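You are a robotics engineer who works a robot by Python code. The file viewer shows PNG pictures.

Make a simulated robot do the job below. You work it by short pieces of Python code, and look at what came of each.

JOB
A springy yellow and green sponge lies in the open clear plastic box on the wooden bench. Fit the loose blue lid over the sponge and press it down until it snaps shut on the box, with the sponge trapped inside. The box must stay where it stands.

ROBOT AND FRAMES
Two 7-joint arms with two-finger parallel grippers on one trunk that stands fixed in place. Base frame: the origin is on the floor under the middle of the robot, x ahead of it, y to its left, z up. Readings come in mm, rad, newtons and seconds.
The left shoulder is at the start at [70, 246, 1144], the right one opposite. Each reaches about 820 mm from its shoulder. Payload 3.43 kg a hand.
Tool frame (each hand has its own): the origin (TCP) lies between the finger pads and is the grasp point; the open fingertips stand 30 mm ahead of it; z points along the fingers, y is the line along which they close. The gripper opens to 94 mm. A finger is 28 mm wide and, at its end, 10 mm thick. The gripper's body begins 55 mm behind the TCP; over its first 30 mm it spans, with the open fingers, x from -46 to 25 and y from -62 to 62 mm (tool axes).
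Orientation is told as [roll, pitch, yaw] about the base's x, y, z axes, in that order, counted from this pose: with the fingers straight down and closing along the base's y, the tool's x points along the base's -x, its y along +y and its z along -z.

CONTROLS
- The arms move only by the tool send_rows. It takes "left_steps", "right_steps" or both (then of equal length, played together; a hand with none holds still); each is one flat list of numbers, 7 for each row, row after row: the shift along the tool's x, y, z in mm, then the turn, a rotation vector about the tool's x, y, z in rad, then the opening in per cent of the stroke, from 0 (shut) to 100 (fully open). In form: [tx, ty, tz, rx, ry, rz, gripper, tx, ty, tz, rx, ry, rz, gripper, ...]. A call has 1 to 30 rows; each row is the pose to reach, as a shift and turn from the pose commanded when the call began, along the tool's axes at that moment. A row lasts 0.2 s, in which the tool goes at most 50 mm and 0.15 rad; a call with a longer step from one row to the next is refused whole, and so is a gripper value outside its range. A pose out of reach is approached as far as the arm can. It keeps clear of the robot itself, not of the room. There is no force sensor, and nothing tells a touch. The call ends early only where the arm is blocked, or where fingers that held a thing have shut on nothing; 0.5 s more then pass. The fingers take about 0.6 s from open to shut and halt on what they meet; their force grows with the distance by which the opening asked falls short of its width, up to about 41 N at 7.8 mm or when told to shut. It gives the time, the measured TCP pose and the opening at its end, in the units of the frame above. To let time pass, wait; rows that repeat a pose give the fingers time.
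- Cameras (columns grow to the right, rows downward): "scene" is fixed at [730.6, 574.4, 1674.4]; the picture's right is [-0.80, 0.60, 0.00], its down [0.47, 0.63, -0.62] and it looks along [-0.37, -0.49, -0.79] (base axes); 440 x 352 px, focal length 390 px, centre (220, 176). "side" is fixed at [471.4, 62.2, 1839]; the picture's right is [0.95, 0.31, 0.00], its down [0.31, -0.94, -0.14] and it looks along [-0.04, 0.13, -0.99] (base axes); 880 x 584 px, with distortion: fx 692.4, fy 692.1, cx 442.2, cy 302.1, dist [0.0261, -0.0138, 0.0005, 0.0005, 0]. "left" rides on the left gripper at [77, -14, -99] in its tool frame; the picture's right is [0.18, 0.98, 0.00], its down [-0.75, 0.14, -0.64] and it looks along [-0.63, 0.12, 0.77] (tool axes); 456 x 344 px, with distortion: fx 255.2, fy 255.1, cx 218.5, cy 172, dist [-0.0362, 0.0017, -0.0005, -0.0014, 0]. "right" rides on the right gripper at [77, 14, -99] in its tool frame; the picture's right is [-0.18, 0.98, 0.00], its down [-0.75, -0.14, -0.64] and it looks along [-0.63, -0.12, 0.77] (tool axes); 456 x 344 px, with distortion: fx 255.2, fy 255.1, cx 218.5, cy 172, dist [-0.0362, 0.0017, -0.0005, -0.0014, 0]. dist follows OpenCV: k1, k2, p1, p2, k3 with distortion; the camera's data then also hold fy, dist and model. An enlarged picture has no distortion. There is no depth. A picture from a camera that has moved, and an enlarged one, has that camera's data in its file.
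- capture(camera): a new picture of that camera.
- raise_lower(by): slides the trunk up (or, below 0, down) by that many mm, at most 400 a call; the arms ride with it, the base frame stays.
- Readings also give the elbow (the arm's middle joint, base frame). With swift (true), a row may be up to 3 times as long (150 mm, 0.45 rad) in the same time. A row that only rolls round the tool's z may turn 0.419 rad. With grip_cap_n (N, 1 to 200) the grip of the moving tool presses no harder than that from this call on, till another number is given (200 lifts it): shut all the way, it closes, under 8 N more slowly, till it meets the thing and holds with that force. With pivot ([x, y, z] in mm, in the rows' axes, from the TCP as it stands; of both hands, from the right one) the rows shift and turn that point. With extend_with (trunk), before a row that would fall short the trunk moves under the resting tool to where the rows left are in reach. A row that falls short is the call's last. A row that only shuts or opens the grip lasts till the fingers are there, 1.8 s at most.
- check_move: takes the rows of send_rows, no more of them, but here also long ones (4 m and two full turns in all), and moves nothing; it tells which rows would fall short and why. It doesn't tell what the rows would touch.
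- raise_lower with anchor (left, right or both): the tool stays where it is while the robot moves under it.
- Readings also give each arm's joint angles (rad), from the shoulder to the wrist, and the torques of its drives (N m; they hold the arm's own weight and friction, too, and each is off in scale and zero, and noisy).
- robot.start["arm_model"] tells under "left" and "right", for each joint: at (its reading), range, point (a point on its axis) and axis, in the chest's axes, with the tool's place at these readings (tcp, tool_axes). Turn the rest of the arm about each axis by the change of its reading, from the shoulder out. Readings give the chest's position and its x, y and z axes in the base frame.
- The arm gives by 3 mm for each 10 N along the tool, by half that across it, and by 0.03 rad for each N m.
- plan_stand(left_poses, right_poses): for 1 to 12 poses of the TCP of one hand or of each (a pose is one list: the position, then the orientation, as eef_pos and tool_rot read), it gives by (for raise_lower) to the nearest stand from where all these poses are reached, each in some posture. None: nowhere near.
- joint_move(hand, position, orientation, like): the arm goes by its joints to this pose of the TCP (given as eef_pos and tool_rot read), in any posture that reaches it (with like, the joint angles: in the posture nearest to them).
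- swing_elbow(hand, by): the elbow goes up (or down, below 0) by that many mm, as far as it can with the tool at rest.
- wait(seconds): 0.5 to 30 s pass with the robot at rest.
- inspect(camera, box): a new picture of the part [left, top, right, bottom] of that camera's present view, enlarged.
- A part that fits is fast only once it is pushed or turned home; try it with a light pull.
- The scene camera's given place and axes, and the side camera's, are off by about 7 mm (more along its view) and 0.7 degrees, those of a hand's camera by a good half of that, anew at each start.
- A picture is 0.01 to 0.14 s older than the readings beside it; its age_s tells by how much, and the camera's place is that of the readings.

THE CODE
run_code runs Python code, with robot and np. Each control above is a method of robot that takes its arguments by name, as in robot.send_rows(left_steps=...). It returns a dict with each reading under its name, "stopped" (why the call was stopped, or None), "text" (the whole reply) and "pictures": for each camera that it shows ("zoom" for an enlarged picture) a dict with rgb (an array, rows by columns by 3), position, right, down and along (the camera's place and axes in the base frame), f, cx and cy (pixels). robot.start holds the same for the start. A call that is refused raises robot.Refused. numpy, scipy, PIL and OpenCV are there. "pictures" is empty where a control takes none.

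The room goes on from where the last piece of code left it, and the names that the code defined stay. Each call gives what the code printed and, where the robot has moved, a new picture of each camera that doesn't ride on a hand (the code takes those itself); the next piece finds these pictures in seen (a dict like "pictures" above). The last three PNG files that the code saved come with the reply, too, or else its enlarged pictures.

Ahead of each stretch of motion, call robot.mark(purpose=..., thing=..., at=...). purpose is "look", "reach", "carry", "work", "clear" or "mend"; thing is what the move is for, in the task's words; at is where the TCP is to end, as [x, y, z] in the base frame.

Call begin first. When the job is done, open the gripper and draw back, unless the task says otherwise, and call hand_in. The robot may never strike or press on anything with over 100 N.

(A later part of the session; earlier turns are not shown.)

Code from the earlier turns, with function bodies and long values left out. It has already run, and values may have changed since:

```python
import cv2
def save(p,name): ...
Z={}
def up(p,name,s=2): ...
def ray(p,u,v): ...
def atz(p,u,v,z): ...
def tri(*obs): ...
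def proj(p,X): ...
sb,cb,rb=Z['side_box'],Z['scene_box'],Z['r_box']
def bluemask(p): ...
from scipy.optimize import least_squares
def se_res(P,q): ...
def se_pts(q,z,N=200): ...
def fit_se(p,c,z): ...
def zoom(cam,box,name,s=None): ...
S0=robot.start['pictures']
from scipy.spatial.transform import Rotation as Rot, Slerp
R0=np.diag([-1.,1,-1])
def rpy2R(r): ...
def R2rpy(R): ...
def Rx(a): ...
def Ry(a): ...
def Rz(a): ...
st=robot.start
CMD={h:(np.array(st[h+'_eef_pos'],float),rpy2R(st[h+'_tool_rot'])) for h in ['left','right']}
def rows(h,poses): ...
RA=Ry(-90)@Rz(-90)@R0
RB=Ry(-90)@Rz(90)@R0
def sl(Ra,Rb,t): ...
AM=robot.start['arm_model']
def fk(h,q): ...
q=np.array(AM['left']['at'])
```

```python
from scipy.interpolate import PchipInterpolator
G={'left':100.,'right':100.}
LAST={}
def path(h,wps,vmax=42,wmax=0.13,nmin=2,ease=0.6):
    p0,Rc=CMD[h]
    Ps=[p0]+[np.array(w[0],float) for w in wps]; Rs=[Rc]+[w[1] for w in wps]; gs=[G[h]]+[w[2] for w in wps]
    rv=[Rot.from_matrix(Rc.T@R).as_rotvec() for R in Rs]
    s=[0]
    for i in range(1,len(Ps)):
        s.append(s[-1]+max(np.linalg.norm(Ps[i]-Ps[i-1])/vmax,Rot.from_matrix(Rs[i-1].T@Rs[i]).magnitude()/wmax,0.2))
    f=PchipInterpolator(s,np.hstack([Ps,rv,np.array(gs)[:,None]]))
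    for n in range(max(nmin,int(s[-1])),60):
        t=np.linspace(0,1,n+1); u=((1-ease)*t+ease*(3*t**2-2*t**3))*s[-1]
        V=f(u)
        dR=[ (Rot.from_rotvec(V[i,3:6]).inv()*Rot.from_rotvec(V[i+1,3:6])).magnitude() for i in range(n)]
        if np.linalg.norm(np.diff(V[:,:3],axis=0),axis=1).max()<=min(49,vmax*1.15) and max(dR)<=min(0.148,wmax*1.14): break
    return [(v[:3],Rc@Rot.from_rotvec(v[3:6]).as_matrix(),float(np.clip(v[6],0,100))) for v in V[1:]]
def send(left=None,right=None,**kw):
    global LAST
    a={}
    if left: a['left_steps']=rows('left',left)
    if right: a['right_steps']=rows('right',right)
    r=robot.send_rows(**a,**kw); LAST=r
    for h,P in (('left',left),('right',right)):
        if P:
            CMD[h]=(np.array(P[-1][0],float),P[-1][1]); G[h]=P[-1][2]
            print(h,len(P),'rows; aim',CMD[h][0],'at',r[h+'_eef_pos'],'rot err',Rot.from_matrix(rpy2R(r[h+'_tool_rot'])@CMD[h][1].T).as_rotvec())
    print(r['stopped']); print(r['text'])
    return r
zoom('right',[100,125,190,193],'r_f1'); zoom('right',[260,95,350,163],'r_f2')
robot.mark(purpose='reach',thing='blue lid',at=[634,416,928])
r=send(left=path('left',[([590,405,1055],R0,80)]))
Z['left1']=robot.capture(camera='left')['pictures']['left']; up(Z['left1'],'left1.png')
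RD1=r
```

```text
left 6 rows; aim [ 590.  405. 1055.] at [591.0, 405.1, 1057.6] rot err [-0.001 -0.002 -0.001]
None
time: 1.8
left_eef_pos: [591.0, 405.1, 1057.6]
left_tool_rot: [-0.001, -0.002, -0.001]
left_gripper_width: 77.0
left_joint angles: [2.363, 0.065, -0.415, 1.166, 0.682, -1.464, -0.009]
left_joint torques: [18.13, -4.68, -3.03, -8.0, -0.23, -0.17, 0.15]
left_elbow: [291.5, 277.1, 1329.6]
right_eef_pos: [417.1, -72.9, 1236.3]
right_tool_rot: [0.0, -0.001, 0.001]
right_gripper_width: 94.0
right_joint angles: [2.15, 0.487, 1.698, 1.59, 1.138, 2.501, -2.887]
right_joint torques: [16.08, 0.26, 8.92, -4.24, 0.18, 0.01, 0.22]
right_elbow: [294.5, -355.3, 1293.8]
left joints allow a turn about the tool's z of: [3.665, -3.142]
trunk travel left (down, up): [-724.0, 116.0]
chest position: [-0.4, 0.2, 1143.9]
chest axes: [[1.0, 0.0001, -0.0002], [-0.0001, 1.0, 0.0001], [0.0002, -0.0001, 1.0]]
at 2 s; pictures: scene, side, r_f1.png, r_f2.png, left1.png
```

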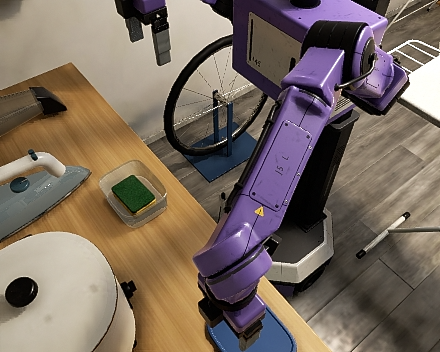

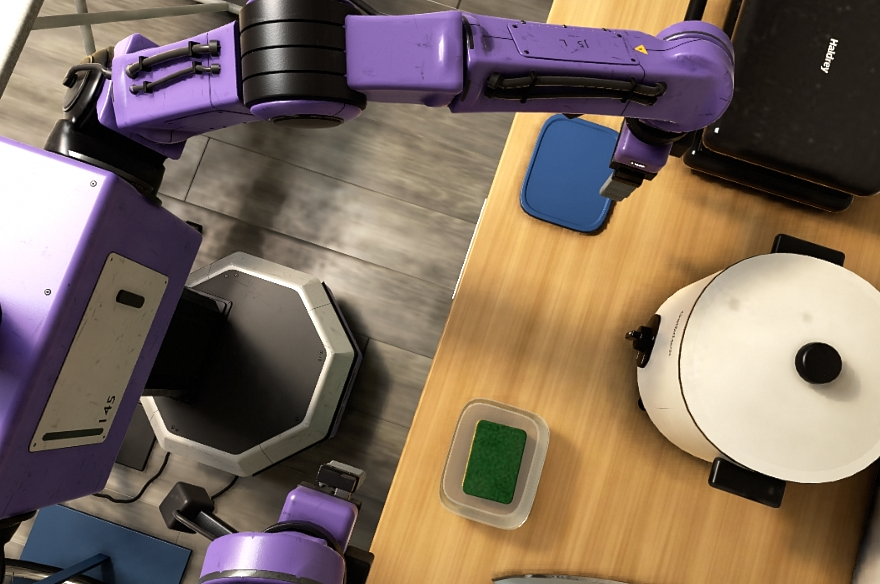

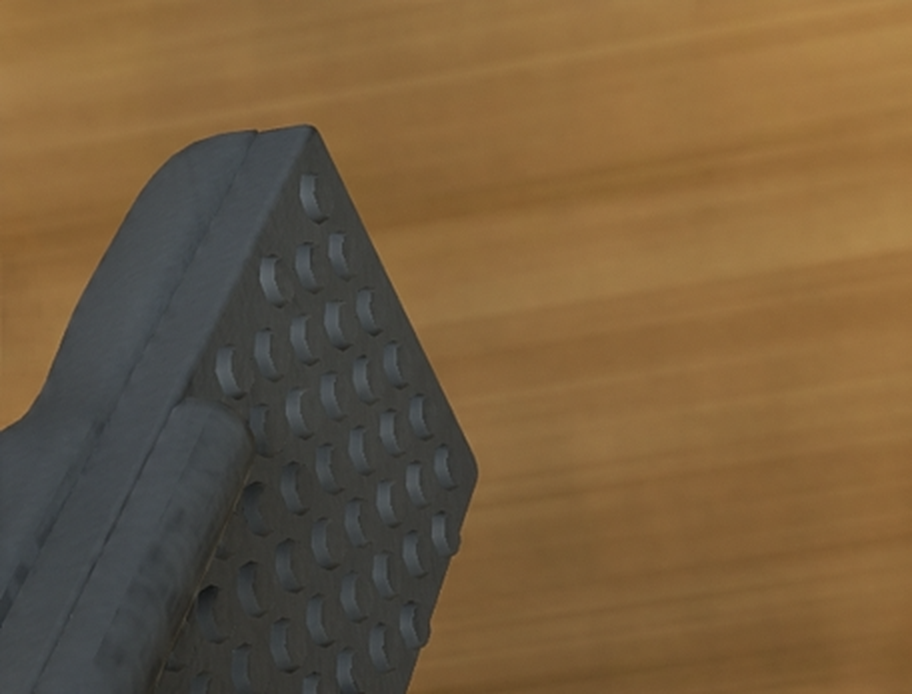

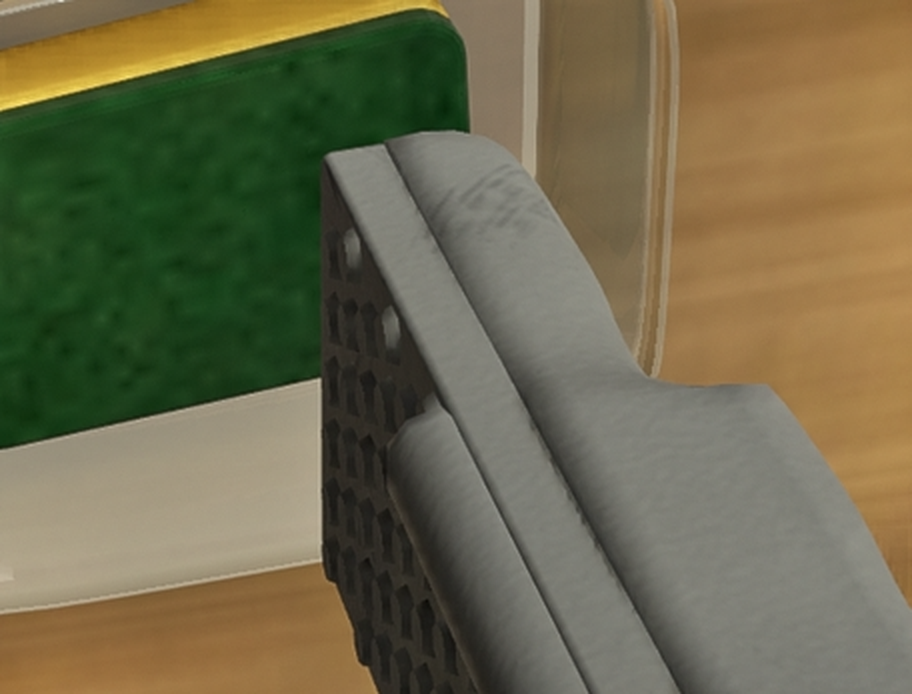

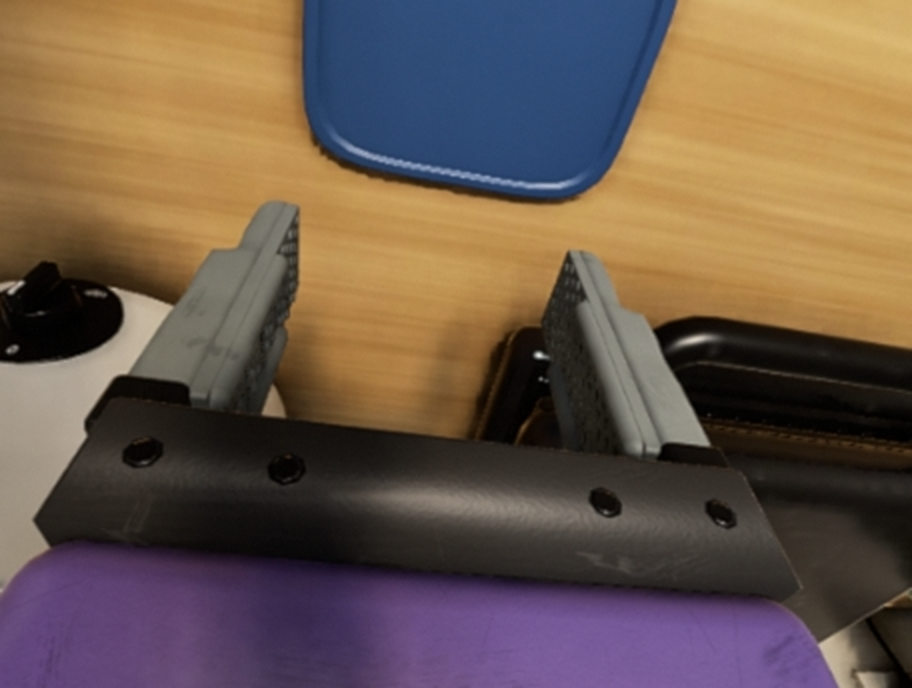

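```python
zoom('left',[140,0,350,130],'l_lid1')
zoom('side',[570,130,690,215],'sd_lg1')
zoom('left',[290,130,456,230],'l_grill1')
def tool_of(rd,h): return np.array(rd[h+'_eef_pos'],float),rpy2R(rd[h+'_tool_rot'])
for h,k,uv,y in [('left','l_f1',(552,210),-47.1),('left','l_f1',(566,622),-47.1),('left','l_f2',(329,181),47.1),('left','l_f2',(174,540),47.1),('right','r_f1',(315,124),-47),('right','r_f1',(480,472),-47),('right','r_f2',(322,154),47),('right','r_f2',(322,565),47)]:
    p,R=tool_of(st,h); o,d=ray(Z[k],uv[0]/2,uv[1]/2); o=R.T@(o-p); d=R.T@d
    print(h,k,o+d*(30-o[2])/d[2])
```

```text
left l_f1 [ 10.36  -49.709  30.   ]
left l_f1 [-16.724 -49.528  30.   ]
left l_f2 [10.879 44.612 30.   ]
left l_f2 [-16.387  44.8    30.   ]
right r_f1 [  7.337 -53.257  30.   ]
right r_f1 [-19.731 -53.343  30.   ]
right r_f2 [ 7.486 40.992 30.   ]
right r_f2 [-20.553  40.885  30.   ]
at 2 s; pictures: l_lid1.png, sd_lg1.png, l_grill1.png
```

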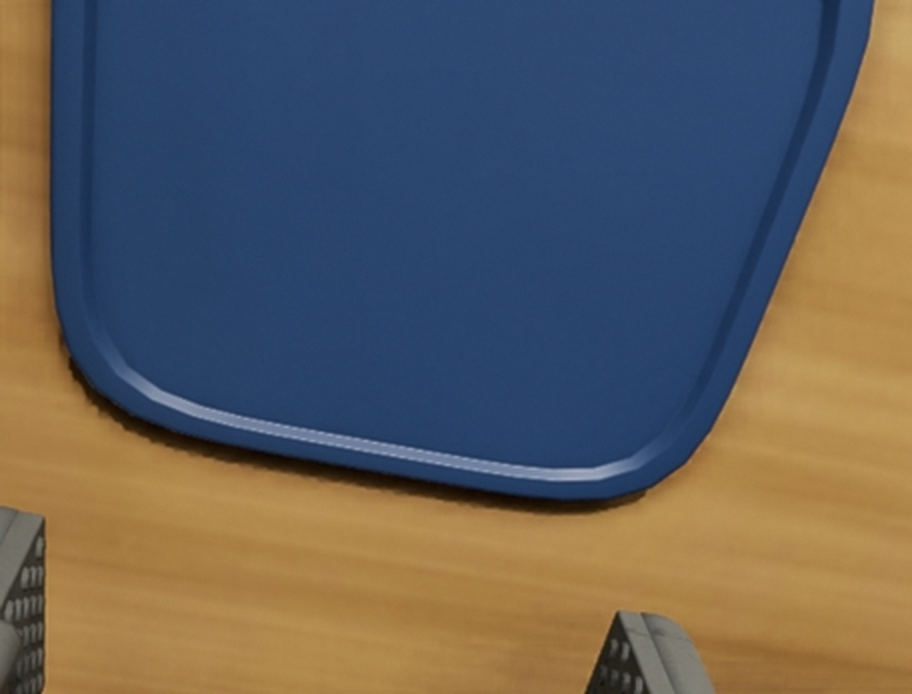

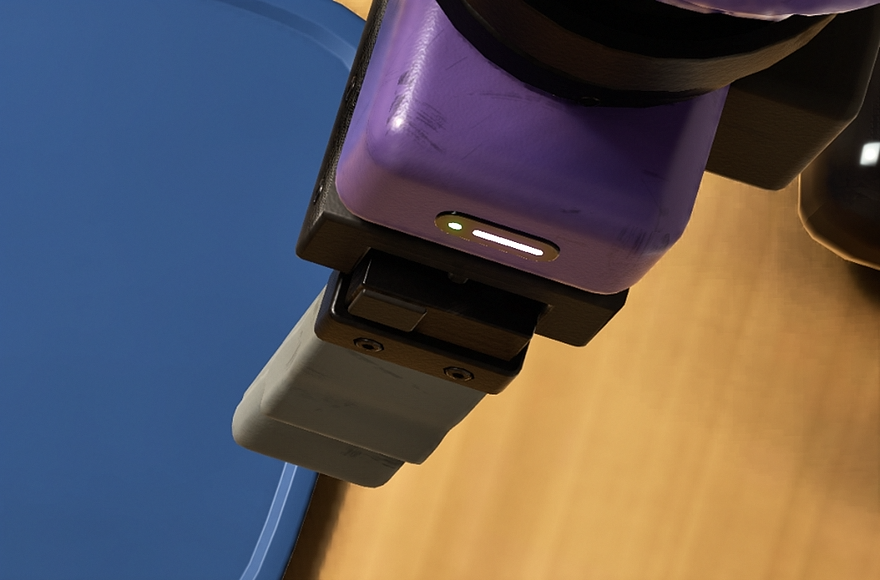

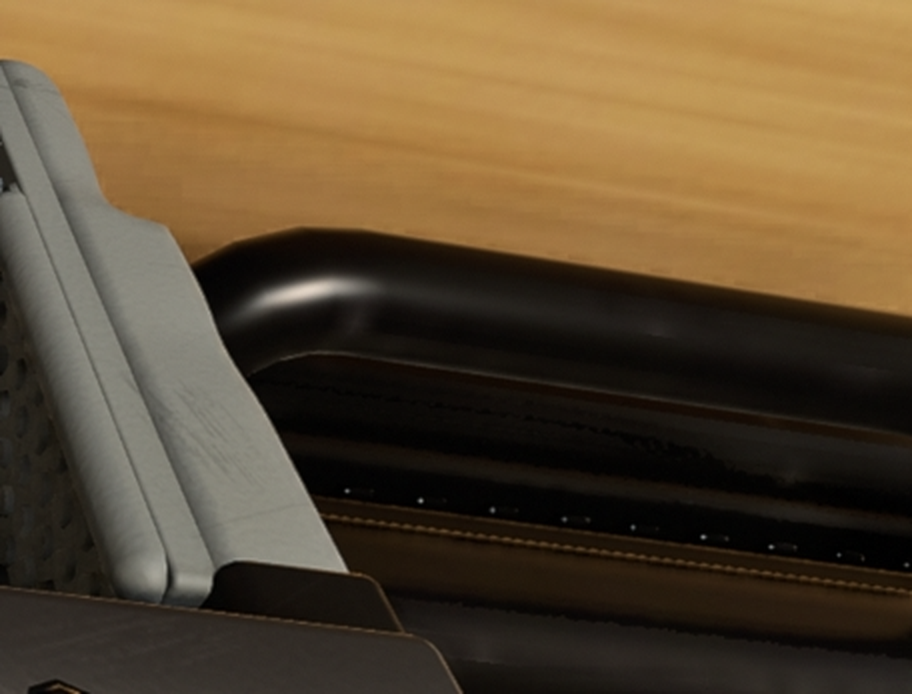

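```python
def contour(p,kind='blue',step=24,roi=None):
    a=cv2.resize(np.asarray(p['rgb']).astype(np.float32),None,fx=4,fy=4,interpolation=cv2.INTER_CUBIC)
    if kind=='blue': m=((a[...,2]-a[...,0])>2)&(a[...,2]>a[...,1]+2)&(a[...,2]>25)
    else: m=(a[...,1]>a[...,0]*1.08+2)&(a[...,1]>a[...,2]+4)
    m=cv2.morphologyEx(m.astype(np.uint8),cv2.MORPH_OPEN,np.ones((9,9),np.uint8))
    m=cv2.morphologyEx(m,cv2.MORPH_CLOSE,np.ones((25,25),np.uint8))
    cs,_=cv2.findContours(m,cv2.RETR_EXTERNAL,cv2.CHAIN_APPROX_NONE)
    c=(max(cs,key=cv2.contourArea)[::step,0].astype(float)+0.5)/4
    h,w=p['rgb'].shape[:2]
    return c[(c[:,0]>4)&(c[:,0]<w-4)&(c[:,1]>4)&(c[:,1]<h-4)]
CAMS=['scene','side','left','right']
def corr(p,d):
    B=np.stack([p['right'],p['down'],p['along']],1); q=dict(p)
    q['position']=np.array(p['position'])+B@d[:3]; B2=B@Rot.from_rotvec(d[3:]*1e-3).as_matrix()
    q['right'],q['down'],q['along']=B2.T; return q
def rays(p,c):
    c=np.atleast_2d(np.array(c,float))
    return np.outer((c[:,0]-p['cx'])/p['f'],p['right'])+np.outer((c[:,1]-p['cy'])/p['f'],p['down'])+p['along']
def onz(p,c,z):
    d=rays(p,c); o=np.array(p['position']); return o+d*((z-o[2])/d[:,2])[:,None]
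def rr_res(P,q):
    cx,cy,th,a,b,r=q; d=P[:,:2]-[cx,cy]
    x=np.abs(d[:,0]*np.cos(th)+d[:,1]*np.sin(th))-a+r; y=np.abs(-d[:,0]*np.sin(th)+d[:,1]*np.cos(th))-b+r
    return np.hypot(np.maximum(x,0),np.maximum(y,0))+np.minimum(np.maximum(x,y),0)-r
LIDC=[('side','side_lid',contour(Z['side_lid'],step=60)),('scene','scene_lid',contour(Z['scene_lid'],step=40)),('left','l_lid',contour(Z['l_lid'],step=40)),('left','l_lid1',contour(Z['l_lid1'],step=40))]
c=LIDC[0][2]; LIDC[0]=('side','side_lid',c[~((c[:,0]<390)&(c[:,1]<230))])
SPC=[('side','side_box',contour(sb,'g',60)),('scene','scene_box',contour(cb,'g',30))]
c=contour(rb,'g',30); SPC.append(('right','r_box',c[~((c[:,0]>252)&(c[:,1]>143))]))
RIM=[('side','side_box',np.array([(355,49),(400,52),(500,76),(590,109),(615,126),(631,152),(635,190),(613,310),(570,450),(550,500),(525,529),(495,541),(450,537),(350,510),(260,477),(230,455),(220,425),(221,380),(250,250),(295,110),(315,78),(330,62)],float)),
 ('scene','scene_box',np.array([(155,252),(166,219),(200,189),(300,127),(380,85),(420,73),(460,77),(495,99),(560,163),(640,247),(678,295),(690,335),(682,366),(640,405),(560,458),(470,512),(420,535),(375,532),(335,508),(260,418),(180,310)],float)/2),
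 ('right','r_box',np.array([(134,320),(139,287),(160,259),(210,235),(340,201),(500,166),(640,144),(690,140),(722,147),(750,176),(762,220),(760,320),(752,450),(150,445),(175,565),(195,605),(225,625),(275,629),(380,615),(500,592)],float)/2)]
EDGE=[('side','side_lid',np.array([(163,195),(33,580)],float)),('side','side_box',np.array([(167,0),(0,497)],float)),('left','l_edge',np.array([(0,37.5),(456,134.5)])),('scene','scene_lid',np.array([(210,0),(440,256)],float)),('scene','scene_box',np.array([(282,0),(440,176)],float))]
PAD=[('left',st,'left','l_f1',(552,210),1,-1),('left',st,'left','l_f1',(566,622),-1,-1),('left',st,'left','l_f2',(329,181),1,1),('left',st,'left','l_f2',(174,540),-1,1),('right',st,'right','r_f1',(315,124),1,-1),('right',st,'right','r_f1',(480,472),-1,-1),('right',st,'right','r_f2',(322,154),1,1),('scene',st,'right','sc_rg',(224,415),-1,-1),('scene',st,'right','sc_rg',(334,372),1,-1)]
SCR=[('scene',st,'right','sc_rg',(239,144),-1,1),('scene',st,'right','sc_rg',(273,131.5),1,1),('scene',st,'left','sc_lg',(265.5,182),-1,1),('scene',st,'left','sc_lg',(306,151.5),1,1),('side',st,'left','side_lid',(211,96),1,-1),('side',st,'left','side_lid',(276,118),-1,-1),('side',st,'right','sd_rg',(374,122),1,1),('side',st,'right','sd_rg',(506,167),-1,1),('side',RD1,'left','sd_lg1',(367,344),1,-1),('side',RD1,'left','sd_lg1',(458,373),-1,-1)]
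X0=dict(scene=np.zeros(6),side=np.zeros(6),left=np.zeros(6),right=np.zeros(6),lid=np.array([550,419,0,62,78,4.9]),lz=np.array([903,8.]),box=np.array([568,10,0.05,58,74,4.9]),bz=np.array([950.]),sp=np.array([568,10,0.08,33,50,8.]),spz=np.array([928,7.]),edge=np.array([447,0.]),scr=np.array([8,18,-37.]),pad=np.array([13.7,0.5]))
EXTRA=[]
def unpack(x,T):
    o={};i=0
    for k,v in T.items(): o[k]=x[i:i+len(v)]; i+=len(v)
    return o
def resid(X,parts=False):
    R={}
    R['prior']=np.concatenate([X['scene']/[5,5,9,8,8,8],X['side']/[5,5,9,8,8,8],X['left']/[3,3,4,5,5,5],X['right']/[3,3,4,5,5,5],[(X['lz'][1]-8)/3,(X['spz'][1]-7)/3,(X['pad'][0]-13.7)/.4,(X['pad'][1]-.5)/.4]])
    r=[]
    for cam,k,c in LIDC:
        p=corr(Z[k],X[cam]); r.append(np.minimum(se_res(onz(p,c,X['lz'][0]),X['lid']),se_res(onz(p,c,X['lz'][0]-X['lz'][1]),X['lid']))/0.7)
    R['lid']=np.concatenate(r); r=[]
    for cam,k,c in SPC:
        p=corr(Z[k],X[cam]); r.append(np.minimum(rr_res(onz(p,c,X['spz'][0]),X['sp']),rr_res(onz(p,c,X['spz'][0]-X['spz'][1]),X['sp']))/1.0)
    R['sp']=np.concatenate(r)
    R['rim']=np.concatenate([se_res(onz(corr(Z[k],X[cam]),c,X['bz'][0]),X['box'])/0.7 for cam,k,c in RIM]); r=[]
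    for cam,k,c in EDGE:
        P=onz(corr(Z[k],X[cam]),c,X['lz'][0]-X['lz'][1]-(2 if cam!='left' else 25)); r.append((P[:,0]-X['edge'][0]-X['edge'][1]*(P[:,1]-400))/(0.7 if cam!='left' else 2))
    R['edge']=np.concatenate(r)
    for nm,L in (('pad',PAD),('scr',SCR)):
        r=[]
        for cam,rd,h,k,uv,sx,sy in L:
            t,Rt=tool_of(rd,h); w=rd[h+'_gripper_width']/2; p=corr(Z[k],X[cam])
            if nm=='pad': P=t+Rt@[sx*X['pad'][0],sy*(w+X['pad'][1]),30]; uv=np.array(uv)/2
            else: P=t+Rt@[sx*X['scr'][0],sy*(w+X['scr'][1]),X['scr'][2]]
            dep=(P-p['position'])@p['along']
            r.append((proj(p,P)[0]-uv)*dep/p['f']/(0.2 if cam==h else 0.7))
        R[nm]=np.concatenate(r)
    for i,f in enumerate(EXTRA): R['x%d'%i]=f(X)
    return R if parts else np.concatenate(list(R.values()))
def solve(T):
    s=least_squares(lambda x:resid(unpack(x,T)),np.concatenate(list(T.values())),loss='soft_l1',f_scale=1.5,x_scale='jac')
    X=unpack(s.x,T); sd=unpack(np.sqrt(np.diag(np.linalg.pinv(s.jac.T@s.jac))),T)
    for k in X: print(k,X[k],'+-',sd[k])
    print({k:round(float(np.sqrt(np.mean(v**2))),2) for k,v in resid(X,True).items()})
    return X
X=solve(X0)
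```

```text
scene [-3.893 -7.842 10.013  0.309  1.505 20.226] +- [1.538 1.607 1.013 2.06  2.059 1.202]
side [-0.345 -4.432  4.925 -3.326  8.196 -0.361] +- [1.13  1.179 1.328 1.576 1.619 1.197]
left [ 4.093 -3.215 -2.639 -9.28  -7.385  5.538] +- [0.168 0.203 0.868 0.758 0.725 1.868]
right [ 4.862 -6.04  -5.361 -4.22  -0.026  2.9  ] +- [0.416 0.403 0.881 2.084 2.245 2.167]
lid [552.329 419.822  -0.003  61.897  76.791   4.907] +- [0.528 0.312 0.002 0.156 0.192 0.055]
lz [908.736   5.687] +- [1.096 0.796]
box [563.388  12.552   0.031  59.158  74.785   4.998] +- [0.586 0.551 0.004 0.223 0.282 0.149]
bz [953.822] +- [0.919]
sp [565.548  12.728   0.076  32.065  47.129   8.056] +- [0.606 0.545 0.004 0.16  0.19  0.719]
spz [934.003   4.287] +- [1.023 0.631]
edge [450.968   0.002] +- [0.675 0.002]
scr [  7.439  16.212 -49.957] +- [0.262 0.457 0.934]
pad [13.658  0.359] +- [0.121 0.265]
{'prior': 1.11, 'lid': 0.33, 'sp': 0.2, 'rim': 1.2, 'edge': 1.0, 'pad': 0.61, 'scr': 0.69}
at 2 s; pictures: none, as the robot has not moved
```

```python
def cz(k,cam): return corr(Z[k],X[cam])
for z in [980,990,1000,1010]:
    print(z,onz(cz('l_grill','left'),np.array([(545,253),(740,280)])/2,z)[:,0],onz(cz('l_grill1','left'),np.array([(360,230),(912,315)])/2,z)[:,0],onz(cz('sd_grill','side'),[(342,0),(277,215),(330,295),(380,310),(385,370)],z)[:,:2].ravel())
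print(onz(cz('sd_grill','side'),[(327,400),(345,424),(318,356)],935))
def body_pt(k,cam,rd,h,uv,zt):
    t,Rt=tool_of(rd,h); o,d=ray(cz(k,cam),*uv); o=Rt.T@(o-t); d=Rt.T@d; return o+d*(zt-o[2])/d[2]
print(body_pt('sd_lg1','side',RD1,'left',(297,257),-55),body_pt('sd_lg1','side',RD1,'left',(583,346),-55))
```

```text
980 [624.43  623.444] [623.556 623.873] [623.524 665.977 623.535 540.63  661.105 507.686 687.586 508.069 698.477
 478.031]
990 [617.631 616.674] [617.222 617.522] [621.722 658.968 621.732 535.087 658.863 502.529 685.034 502.908 695.798
 473.221]
1000 [610.833 609.904] [610.888 611.17 ] [619.92  651.959 619.93  529.545 656.621 497.372 682.482 497.747 693.119
 468.411]
1010 [604.034 603.133] [604.555 604.819] [618.118 644.95  618.128 524.003 654.379 492.215 679.931 492.585 690.44
 463.601]
[[685.467 473.713 935.   ]
 [698.175 463.942 935.   ]
 [674.284 495.808 935.   ]]
[ 21.789 -46.621 -55.   ] [-25.323 -46.273 -55.   ]
at 2 s; pictures: none, as the robot has not moved
```

```python
robot.mark(purpose='reach',thing='blue lid',at=[633,419,935])
r=send(left=path('left',[([626,416.5,985],R0,80),([632.5,419,950],R0,80),([632.5,419,934],R0,80)],vmax=32,ease=0.8))
RD2=r
Z['left2']=robot.capture(camera='left')['pictures']['left']; up(Z['left2'],'left2.png')
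zoom('left',[100,50,340,200],'l_push')
zoom('side',[570,160,680,240],'sd_push')
```

```text
left 5 rows; aim [632.5 419.  934. ] at [631.2, 418.6, 934.2] rot err [-0.001 -0.002 -0.001]
None
time: 3.4
left_eef_pos: [631.2, 418.6, 934.2]
left_tool_rot: [-0.001, -0.002, -0.001]
left_gripper_width: 77.0
left_joint angles: [2.016, 0.15, -0.356, 0.911, 0.661, -1.332, -0.042]
left_joint torques: [20.42, -3.9, -3.06, -7.52, -0.29, -0.1, 0.12]
left_elbow: [339.8, 298.7, 1238.9]
right_eef_pos: [417.0, -72.8, 1236.3]
right_tool_rot: [0.0, -0.001, 0.001]
right_gripper_width: 94.0
right_joint angles: [2.15, 0.487, 1.698, 1.59, 1.138, 2.501, -2.889]
right_joint torques: [16.32, 0.32, 9.13, -4.05, 0.19, 0.0, 0.18]
right_elbow: [293.1, -356.8, 1296.5]
left joints allow a turn about the tool's z of: [3.316, -3.142]
trunk travel left (down, up): [-724.0, 116.0]
chest position: [-0.5, 0.3, 1143.9]
chest axes: [[1.0, 0.0, -0.0001], [0.0, 1.0, 0.0], [0.0001, 0.0, 1.0]]
at 3 s; pictures: scene, side, left2.png, l_push.png, sd_push.png
```

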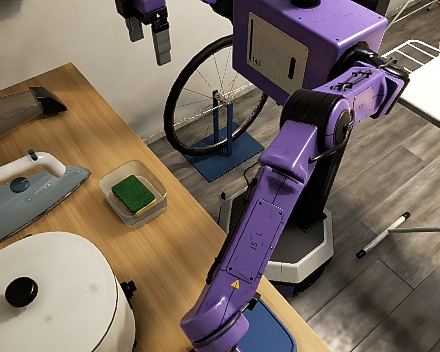

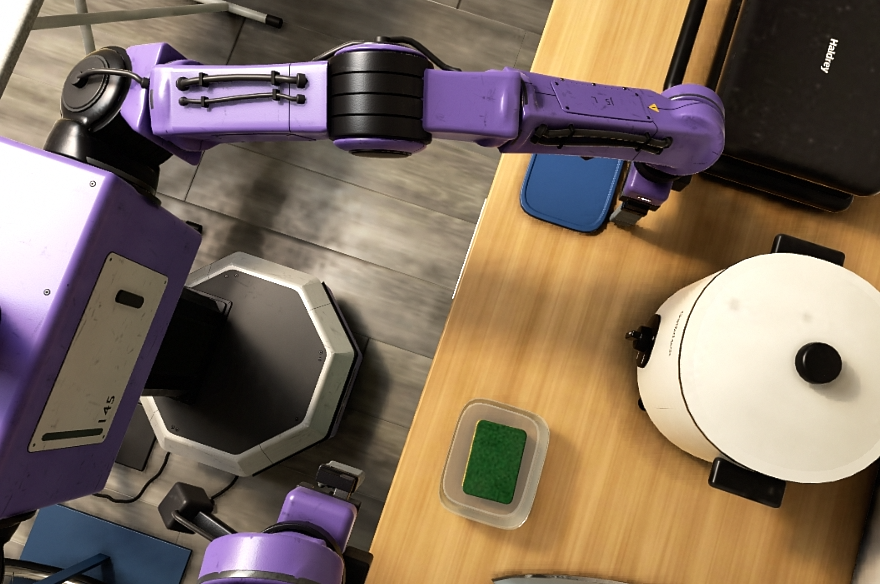

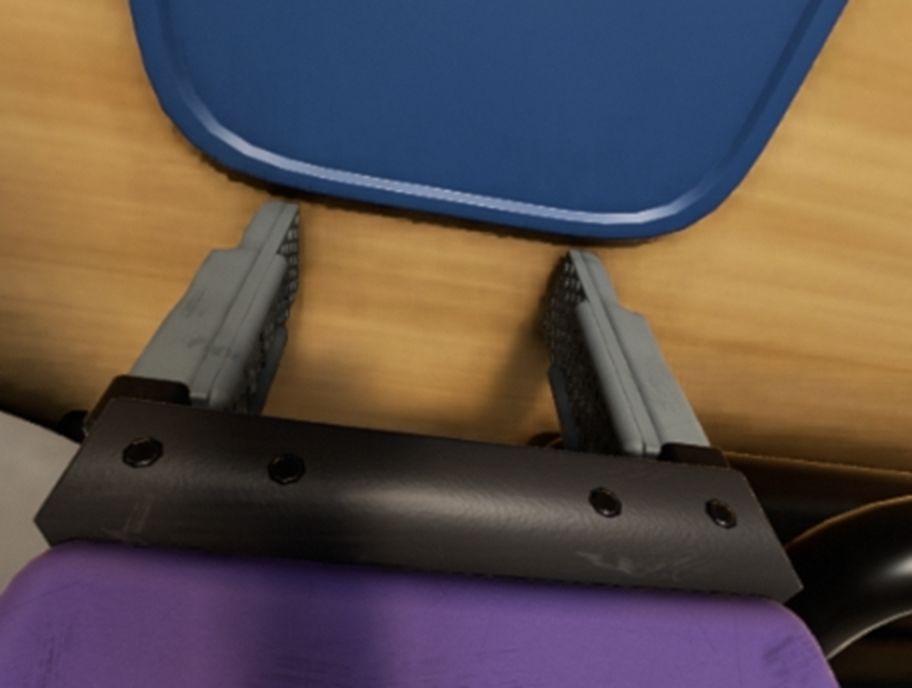

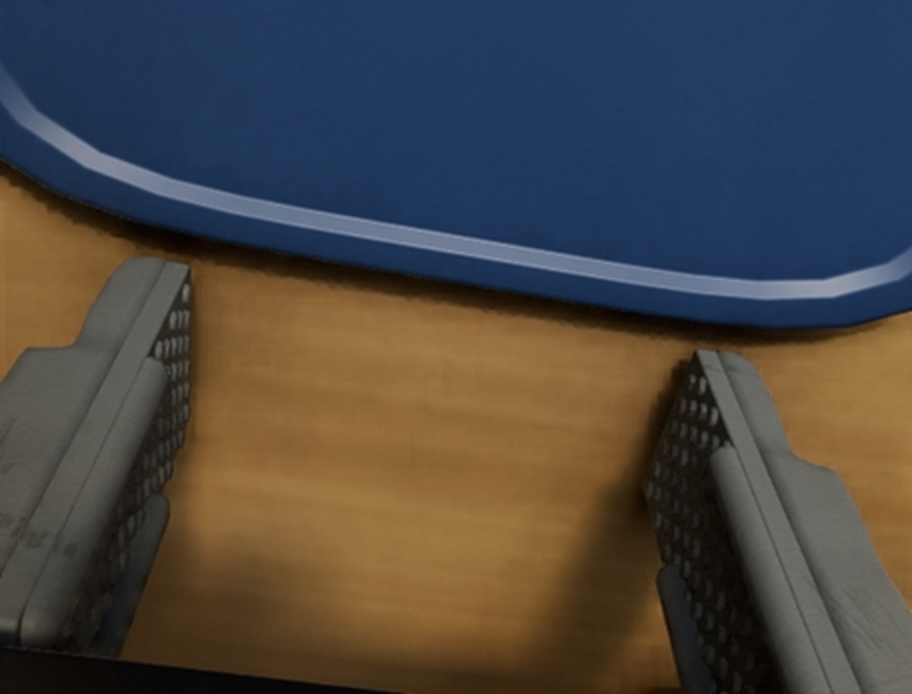

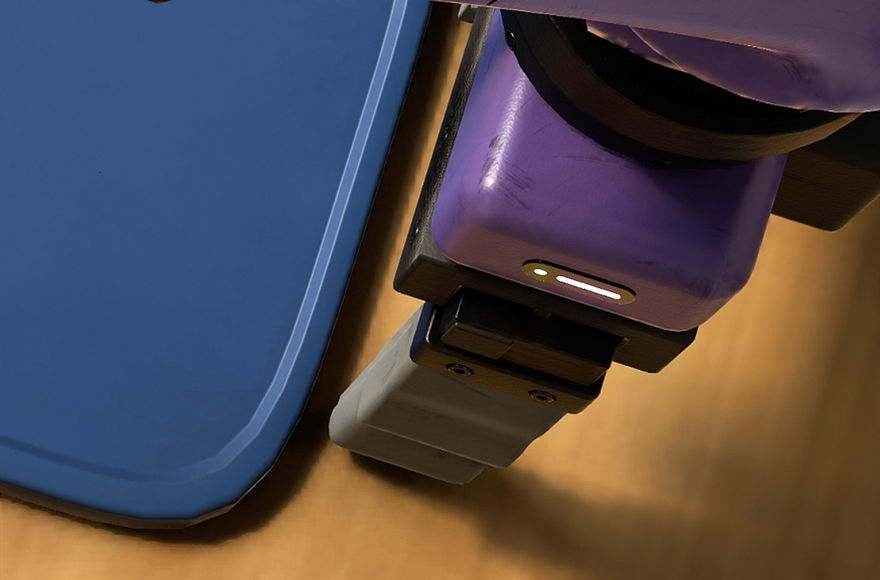

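```python
zoom('left',[55,0,235,130],'l_p1'); zoom('left',[255,0,435,130],'l_p2')
for k in ['l_p1','l_p2']: LIDC.append(('left',k,contour(Z[k],step=40)))
SCR+= [('side',RD2,'left','sd_push',(459,370),1,-1),('side',RD2,'left','sd_push',(542,397),-1,-1)]
X=solve(X)
```

```text
scene [-5.862 -6.795  9.267  1.66   5.353 17.039] +- [1.424 1.477 0.827 1.844 1.901 1.065]
side [ 2.296 -2.738  4.383 -0.521  3.598 -0.474] +- [1.063 1.077 1.211 1.4   1.478 1.131]
left [ 3.439 -2.01  -1.933 -1.149 -4.074  9.524] +- [0.137 0.213 0.774 0.434 0.525 1.978]
right [ 4.871 -5.134 -4.889  2.08  -0.048  1.472] +- [0.369 0.378 0.81  1.933 1.93  2.082]
lid [550.424 420.909  -0.004  62.138  77.273   4.864] +- [0.409 0.25  0.002 0.111 0.134 0.049]
lz [906.664   4.438] +- [0.757 0.762]
box [562.037  12.828   0.032  59.155  74.84    5.016] +- [0.514 0.45  0.004 0.216 0.272 0.148]
bz [952.236] +- [0.766]
sp [564.117  13.012   0.077  32.124  47.225   8.091] +- [0.53  0.442 0.004 0.155 0.185 0.719]
spz [932.186   3.995] +- [0.851 0.631]
edge [448.942   0.002] +- [0.612 0.002]
scr [  7.486  16.122 -49.732] +- [0.216 0.399 0.825]
pad [13.579  0.219] +- [0.125 0.243]
{'prior': 0.98, 'lid': 0.81, 'sp': 0.18, 'rim': 1.17, 'edge': 1.09, 'pad': 0.77, 'scr': 0.37}
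at 3 s; pictures: l_p1.png, l_p2.png
```

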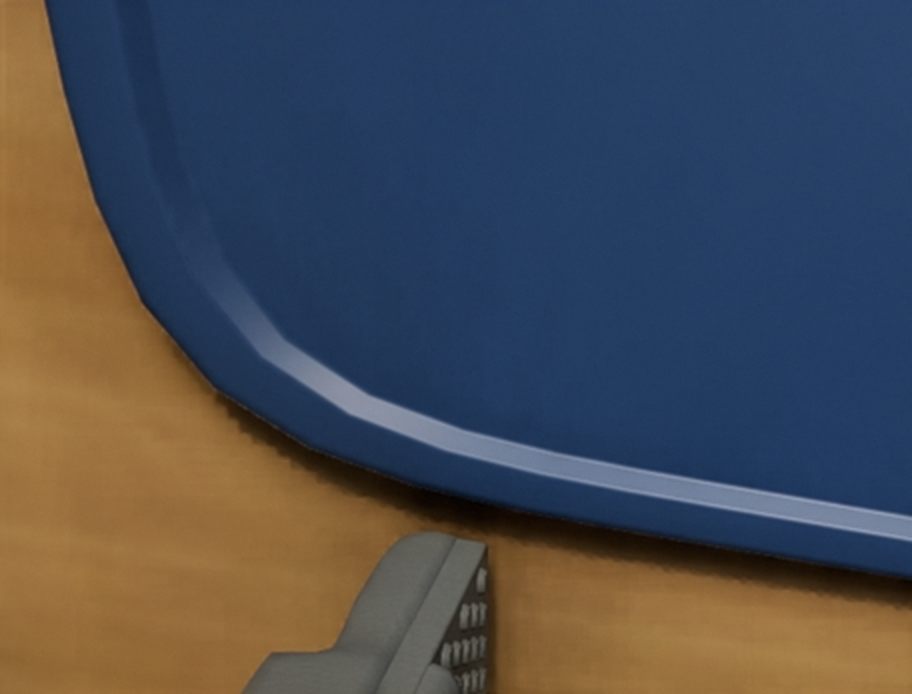

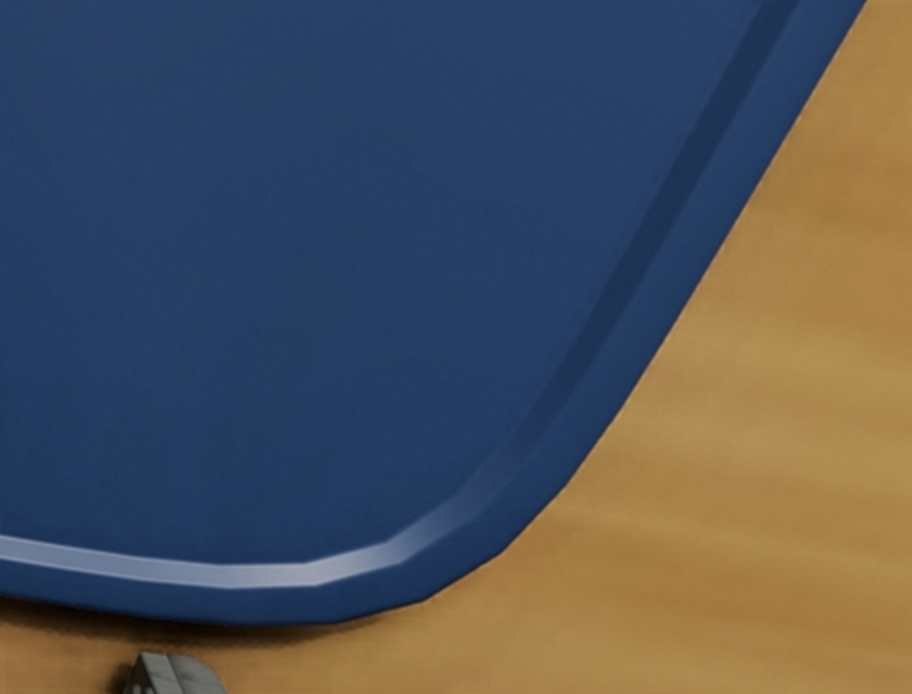

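```python
robot.mark(purpose='work',thing='blue lid',at=[559,420,933])
r=send(left=path('left',[([627,420,932.8],R0,80),([559,420,932.8],R0,80)],vmax=11,ease=0.7))
RD3=r
Z['left3']=robot.capture(camera='left')['pictures']['left']; up(Z['left3'],'left3.png')
zoom('side',[450,100,610,240],'sd_lid3')
```

```text
left 8 rows; aim [559.  420.  932.8] at [558.2, 419.6, 934.6] rot err [-0.003 -0.004 -0.   ]
None
time: 5.6
left_eef_pos: [558.2, 419.6, 934.6]
left_tool_rot: [-0.003, -0.004, 0.0]
left_gripper_width: 73.8
left_joint angles: [2.255, 0.084, -0.417, 1.391, 0.634, -1.073, -0.255]
left_joint torques: [17.3, -4.75, -3.13, -7.28, -0.19, -0.19, 0.22]
left_elbow: [310.9, 280.9, 1306.8]
right_eef_pos: [417.1, -72.7, 1236.3]
right_tool_rot: [0.0, -0.001, 0.001]
right_gripper_width: 94.0
right_joint angles: [2.152, 0.487, 1.696, 1.588, 1.138, 2.501, -2.889]
right_joint torques: [16.21, 0.82, 9.15, -3.89, 0.16, 0.0, 0.22]
right_elbow: [293.1, -356.8, 1296.5]
left joints allow a turn about the tool's z of: [3.665, -3.491]
trunk travel left (down, up): [-724.0, 116.0]
chest position: [-0.3, 0.4, 1143.6]
chest axes: [[1.0, 0.0, -0.0002], [0.0, 1.0, -0.0001], [0.0002, 0.0001, 1.0]]
at 6 s; pictures: scene, side, left3.png, sd_lid3.png
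```

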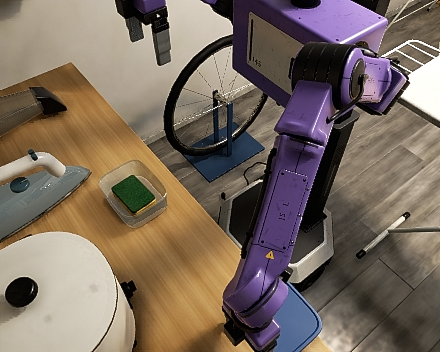

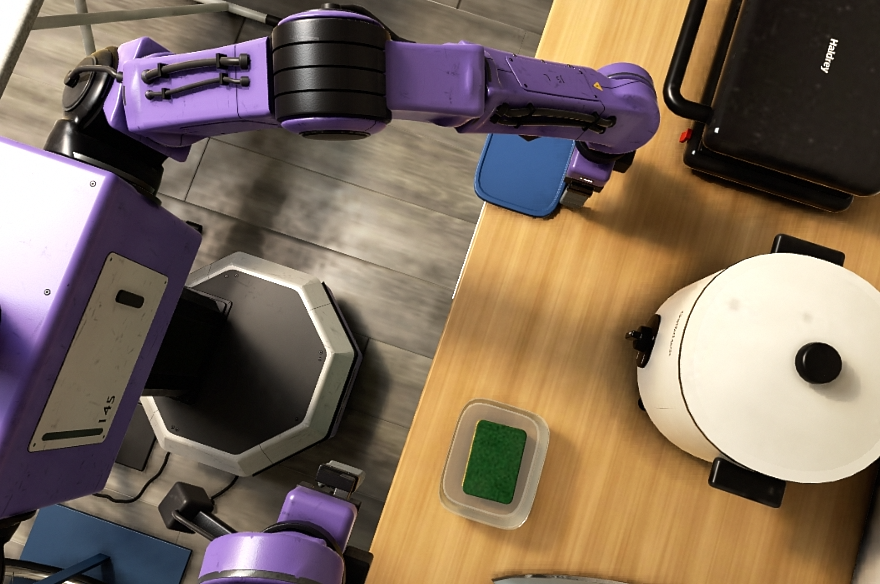

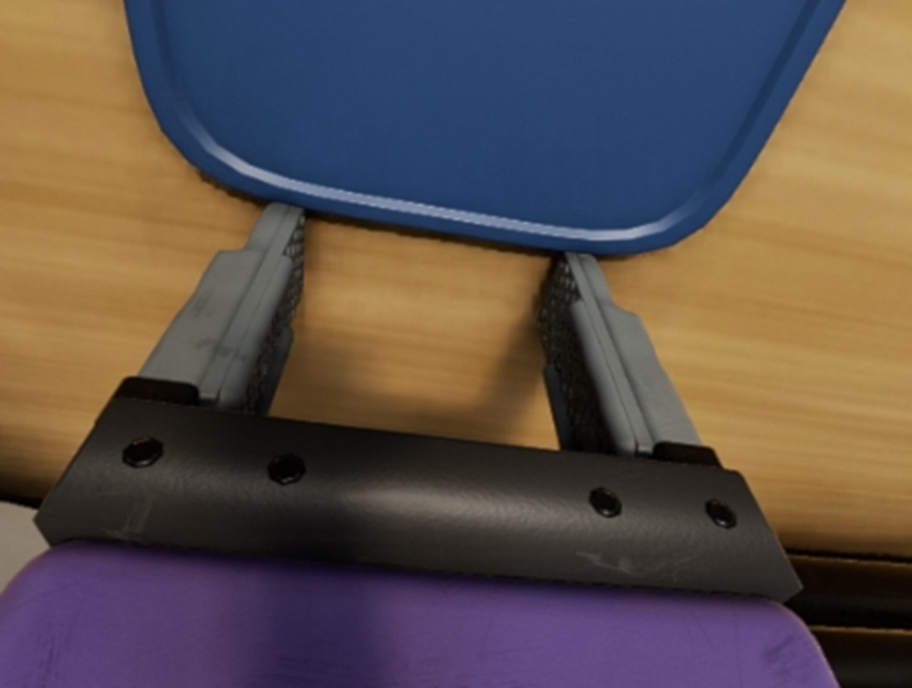

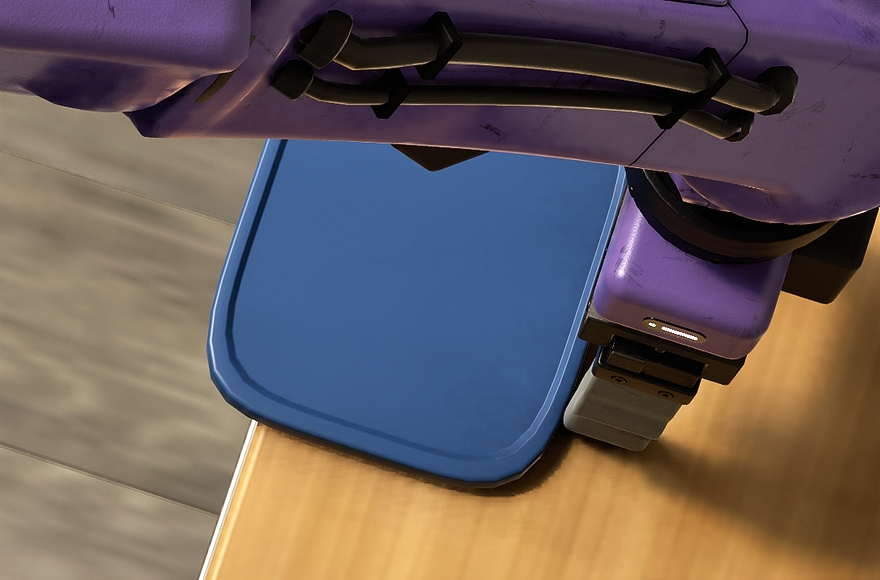

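```python
def fit_lid_xy(k,cam,z0,keep=None,init=(484,421,0)):
    c=contour(Z[k],step=30); 
    if keep is not None: c=c[keep(c)]
    p=cz(k,cam); P1=onz(p,c,z0);P2=onz(p,c,z0-X['lz'][1])
    s=least_squares(lambda q:np.minimum(se_res(P1,[*q,*X['lid'][3:]]),se_res(P2,[*q,*X['lid'][3:]])),init,loss='cauchy',f_scale=0.5)
    return s.x,np.median(np.abs(s.fun))
print(fit_lid_xy('sd_lid3','side',X['lz'][0],lambda c:c[:,1]>180))
def ik_track(h,q,poses,chest=np.array([-0.4,0.3,1143.8])):
    q=np.array(q,float); rg=np.array(AM[h]['range']); out=[]
    for p,R,g in poses:
        for it in range(60):
            t,Rt,pts,ax=fk(h,q); e=np.r_[(np.array(p)-chest-t)/300,Rot.from_matrix(R@Rt.T).as_rotvec()]
            J=np.vstack([np.cross(ax,t-pts).T/300,ax.T])
            dq=J.T@np.linalg.solve(J@J.T+1e-3*np.eye(6),e); dq*=min(1,0.1/np.abs(dq).max())
            q=np.clip(q+dq,rg[:,0],rg[:,1])
            if np.linalg.norm(e)<1e-3: break
        out.append((q.copy(),pts[3]+chest,np.linalg.norm(e)))
    return out
def hand_pts(g):
    w=g*0.47; P=[]
    import itertools
    for xs,ys,zs in [((-14,0,14),(-w-10,-w,w,w+10),(30,10)),((-14,14),(-w-17,w+17),(8,-20,-55)),((-46,0,25),(-62,0,62),(-55,-85)),((55,105),(-40,15),(-80,-130)),((-70,45),(-45,45),(-90,-200))]:
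        P+=list(itertools.product(xs,ys,zs))
    return np.array(P,float)
def clear(poses,boxes):
    out=[]
    for p,R,g in poses:
        P=hand_pts(g)@R.T+p
        out.append(min(np.linalg.norm(np.maximum(0,np.maximum(np.array(lo)-P,P-np.array(hi))),axis=1).min() for lo,hi in boxes))
    return np.array(out)
BX=[((449,-600,0),(1200,1200,901)),((420,343,900),(546,499,910))]
for nm,RH in [('A',RA),('B',RB)]:
    W=[([560,420,955],sl(R0,RH,.03),78),([530,420,985],sl(R0,RH,.22),65),([440,421,975],sl(R0,RH,.58),45),([385,421,938],sl(R0,RH,.85),34),([372,421,904],RH,32)]
    P=path('left',W,ease=0.4); print(nm,len(P),clear(P,BX).round(0))
    more=[([405,421,904],RH,30),([410,410,935],RH,30),([440,360,950],RH,30),([470,290,965],RH,30),([480,200,975],RH,30),([480,100,978],RH,30),([478,13,975],RH,30),([475,13,952],RH,30),([440,13,952],RH,30)]
    print(robot.check_move(left_steps=rows('left',(P+more)[-30:]))['text'])
    for (q,e,er),pp in list(zip(ik_track('left',LAST['left_joint angles'],P+more),P+more))[::2]: print(np.round(pp[0]),q.round(2),e.round(0),round(er,3))
```

```text
(array([482.671, 421.369,  -0.001]), np.float64(0.4295181003369849))
A 18 [14. 22. 29. 33. 31. 29. 26. 24. 22. 20. 18. 13.  7.  6.  9. 13. 16. 20.]
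left hand would fall short: row 11, 12, 13, 14, 15, 16, 17, 18 (row 11: joint 4 at its end (1 is at the shoulder); short by 7.0 mm and 0.052 rad; another posture of the arm reaches the last pose; with extend_with the robot looks for a place from which the rows are in reach)
[560. 420. 956.] [ 2.31  0.05 -0.43  1.43  0.61 -1.04 -0.29] [ 300.  273. 1319.] 0.0
[549. 420. 977.] [ 2.44 -0.03 -0.44  1.63  0.54 -0.81 -0.48] [ 277.  252. 1348.] 0.0
[526. 420. 985.] [ 2.58 -0.07 -0.41  1.88  0.45 -0.44 -0.74] [ 246.  239. 1375.] 0.0
[496. 420. 983.] [ 2.71 -0.01 -0.36  2.15  0.27  0.01 -1.02] [ 215.  255. 1396.] 0.0
[460. 421. 979.] [ 2.79  0.12 -0.38  2.38 -0.05  0.52 -1.24] [ 193.  291. 1403.] 0.0
[428. 421. 971.] [ 2.73  0.2  -0.47  2.51 -0.45  1.05 -1.44] [ 205.  317. 1392.] 0.034
[400. 421. 954.] [ 2.51  0.29 -0.56  2.51 -0.88  1.64 -1.73] [ 251.  344. 1349.] 0.08
[383. 421. 934.] [ 2.27  0.43 -0.57  2.47 -1.3   2.14 -2.13] [ 282.  381. 1291.] 0.0
[374. 421. 913.] [ 2.15  0.62 -0.54  2.34 -1.66  2.36 -2.51] [ 273.  428. 1246.] 0.0
[405 421 904] [ 2.08  0.61 -0.46  2.23 -1.62  2.33 -2.5 ] [ 283.  423. 1233.] 0.0
[440 360 950] [ 2.24  0.42 -0.34  2.39 -1.33  2.21 -2.44] [ 292.  373. 1283.] 0.0
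[480 200 975] [ 2.21  0.27  0.24  2.41 -0.81  2.14 -2.67] [ 312.  317. 1289.] 0.001
[478  13 975] [ 2.01 -0.08  0.74  2.11 -0.47  2.27 -2.98] [ 339.  205. 1246.] 0.0
[440  13 952] [ 2.   -0.21  0.7   2.15 -0.49  2.44 -2.96] [ 333.  167. 1239.] 0.0
B 18 [14. 22. 29. 33. 31. 29. 26. 24. 22. 20. 18. 13.  7.  6.  9. 13. 16. 20.]
every row is in reach
[560. 420. 956.] [ 2.31  0.1  -0.42  1.4   0.66 -1.1  -0.24] [ 299.  288. 1318.] 0.0
[549. 420. 977.] [ 2.44  0.17 -0.42  1.53  0.72 -1.01 -0.28] [ 272.  307. 1344.] 0.0
[526. 420. 985.] [ 2.6   0.28 -0.42  1.72  0.79 -0.84 -0.4 ] [ 233.  338. 1366.] 0.0
[496. 420. 983.] [ 2.8   0.47 -0.47  1.93  0.87 -0.64 -0.6 ] [ 180.  388. 1373.] 0.0
[460. 421. 979.] [ 2.97  0.59 -0.63  2.13  1.28 -0.58 -1.04] [ 133.  421. 1368.] 0.001
[428. 421. 971.] [ 2.97  0.6  -0.79  2.27  1.83 -0.85 -1.38] [ 129.  427. 1364.] 0.001
[400. 421. 954.] [ 2.97  0.75 -0.91  2.35  2.09 -1.12 -1.51] [ 121.  460. 1335.] 0.001
[383. 421. 934.] [ 2.97  0.95 -1.    2.35  2.23 -1.35 -1.54] [ 111.  497. 1287.] 0.001
[374. 421. 913.] [ 2.97  1.15 -1.03  2.31  2.3  -1.53 -1.54] [ 101.  522. 1234.] 0.001
[405 421 904] [ 2.97  1.29 -0.94  2.23  2.33 -1.47 -1.59] [  97.  531. 1198.] 0.001
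[440 360 950] [ 2.96  1.29 -0.71  2.39  2.53 -1.37 -1.86] [ 103.  530. 1199.] 0.0
[480 200 975] [ 2.97  2.28 -0.54  2.41  2.64 -1.1  -3.  ] [ 60. 456. 942.] 0.139
[478  13 975] [ 2.97  2.57 -1.04  2.26  2.51 -1.47 -3.  ] [ 40. 383. 888.] 0.742
[440  13 952] [ 2.97  2.57 -1.07  2.24  2.37 -1.42 -3.  ] [ 39. 382. 888.] 0.564
at 6 s; pictures: scene, side
```

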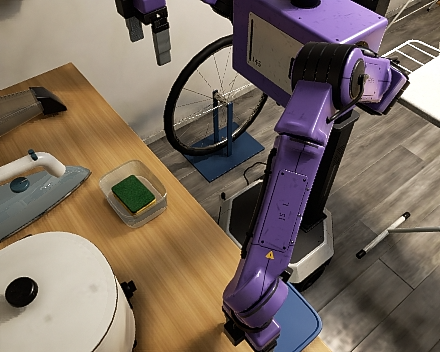

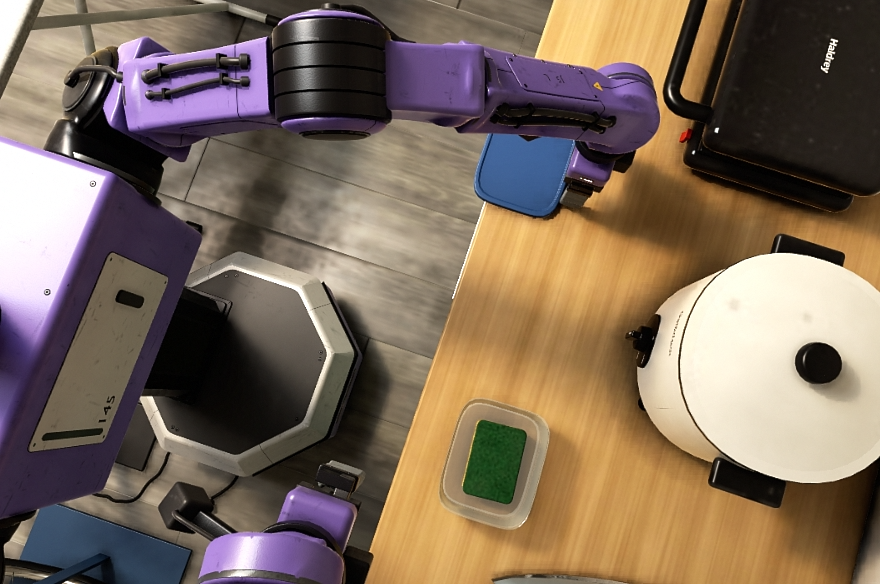

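```python
RH=RA
sv=CMD['left']; CMD['left']=(sv[0]+[0,0,50],sv[1])
W=[([505,420,990],sl(R0,RH,.28),62),([425,421,975],sl(R0,RH,.6),45),([380,421,940],sl(R0,RH,.85),34),([370,421,904],RH,32)]
P=path('left',W,ease=0.4); print(len(P),clear(P,BX).round(0))
for pit in [-8,0,10]:
    Rb=Rz(2)@Ry(pit)@RH
    more=[([405,421,904],RH,30),([410,410,935],RH,30),([440,360,960],RH,30),([470,290,975],Rb,30),([480,200,985],Rb,30),([480,100,988],Rb,30),([478,13,985],Rb,30),([475,13,952],Rb,30),([440,13,952],Rb,30),([420,120,952],Rb,30)]
    print(pit,robot.check_move(left_steps=rows('left',(P+more)[-30:]))['text'])
for (q,e,er),pp in list(zip(ik_track('left',LAST['left_joint angles'],P+more,np.array([0,0,1194.])),P+more))[::2]: print(np.round(pp[0]),q.round(2),e.round(0),round(er,3))
CMD['left']=sv
```

```text
17 [42. 41. 39. 38. 36. 33. 30. 27. 23. 20. 16. 13. 11. 13. 16. 19. 22.]
-8 left hand would fall short: row 26, 27 (row 26: the arm would meet the robot's body; short by 11.0 mm and 0.0 rad; another posture of the arm reaches the last pose; with extend_with the robot looks for a place from which the rows are in reach)
0 every row is in reach
10 every row is in reach
[552. 420. 985.] [ 2.3   0.05 -0.42  1.48  0.6  -0.95 -0.34] [ 304.  273. 1365.] 0.0
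[534. 420. 988.] [ 2.41 -0.01 -0.42  1.72  0.52 -0.63 -0.58] [ 284.  255. 1391.] 0.0
[509. 420. 990.] [ 2.53 -0.01 -0.37  1.97  0.4  -0.22 -0.86] [ 258.  255. 1416.] 0.0
[477. 420. 987.] [ 2.63  0.1  -0.34  2.23  0.15  0.3  -1.12] [ 234.  284. 1432.] 0.0
[440. 421. 980.] [ 2.61  0.19 -0.39  2.42 -0.25  0.86 -1.3 ] [ 237.  312. 1424.] 0.0
[409. 421. 968.] [ 2.4   0.22 -0.46  2.5  -0.65  1.49 -1.53] [ 278.  322. 1383.] 0.0
[386. 421. 948.] [ 2.08  0.24 -0.49  2.43 -1.03  2.13 -1.88] [ 326.  327. 1307.] 0.0
[374. 421. 926.] [ 1.8   0.23 -0.48  2.29 -1.46  2.73 -2.37] [ 347.  326. 1232.] 0.0
[370. 421. 904.] [ 1.76  0.54 -0.38  2.13 -1.91  2.82 -2.83] [ 314.  404. 1212.] 0.0
[410 410 935] [ 1.79  0.19 -0.46  2.19 -1.58  2.83 -2.56] [ 350.  316. 1230.] 0.0
[470 290 975] [ 2.21  0.11 -0.11  2.4  -0.75  1.94 -2.2 ] [ 318.  281. 1342.] 0.0
[480 100 988] [ 2.17 -0.07  0.5   2.27 -0.21  1.94 -2.52] [ 323.  212. 1334.] 0.0
[475  13 952] [ 2.   -0.27  0.62  2.01 -0.09  1.99 -2.62] [ 329.  151. 1285.] 0.0
[420 120 952] [ 2.08 -0.27  0.42  2.36 -0.26  2.18 -2.41] [ 323.  156. 1306.] 0.0
at 6 s; pictures: scene, side
```

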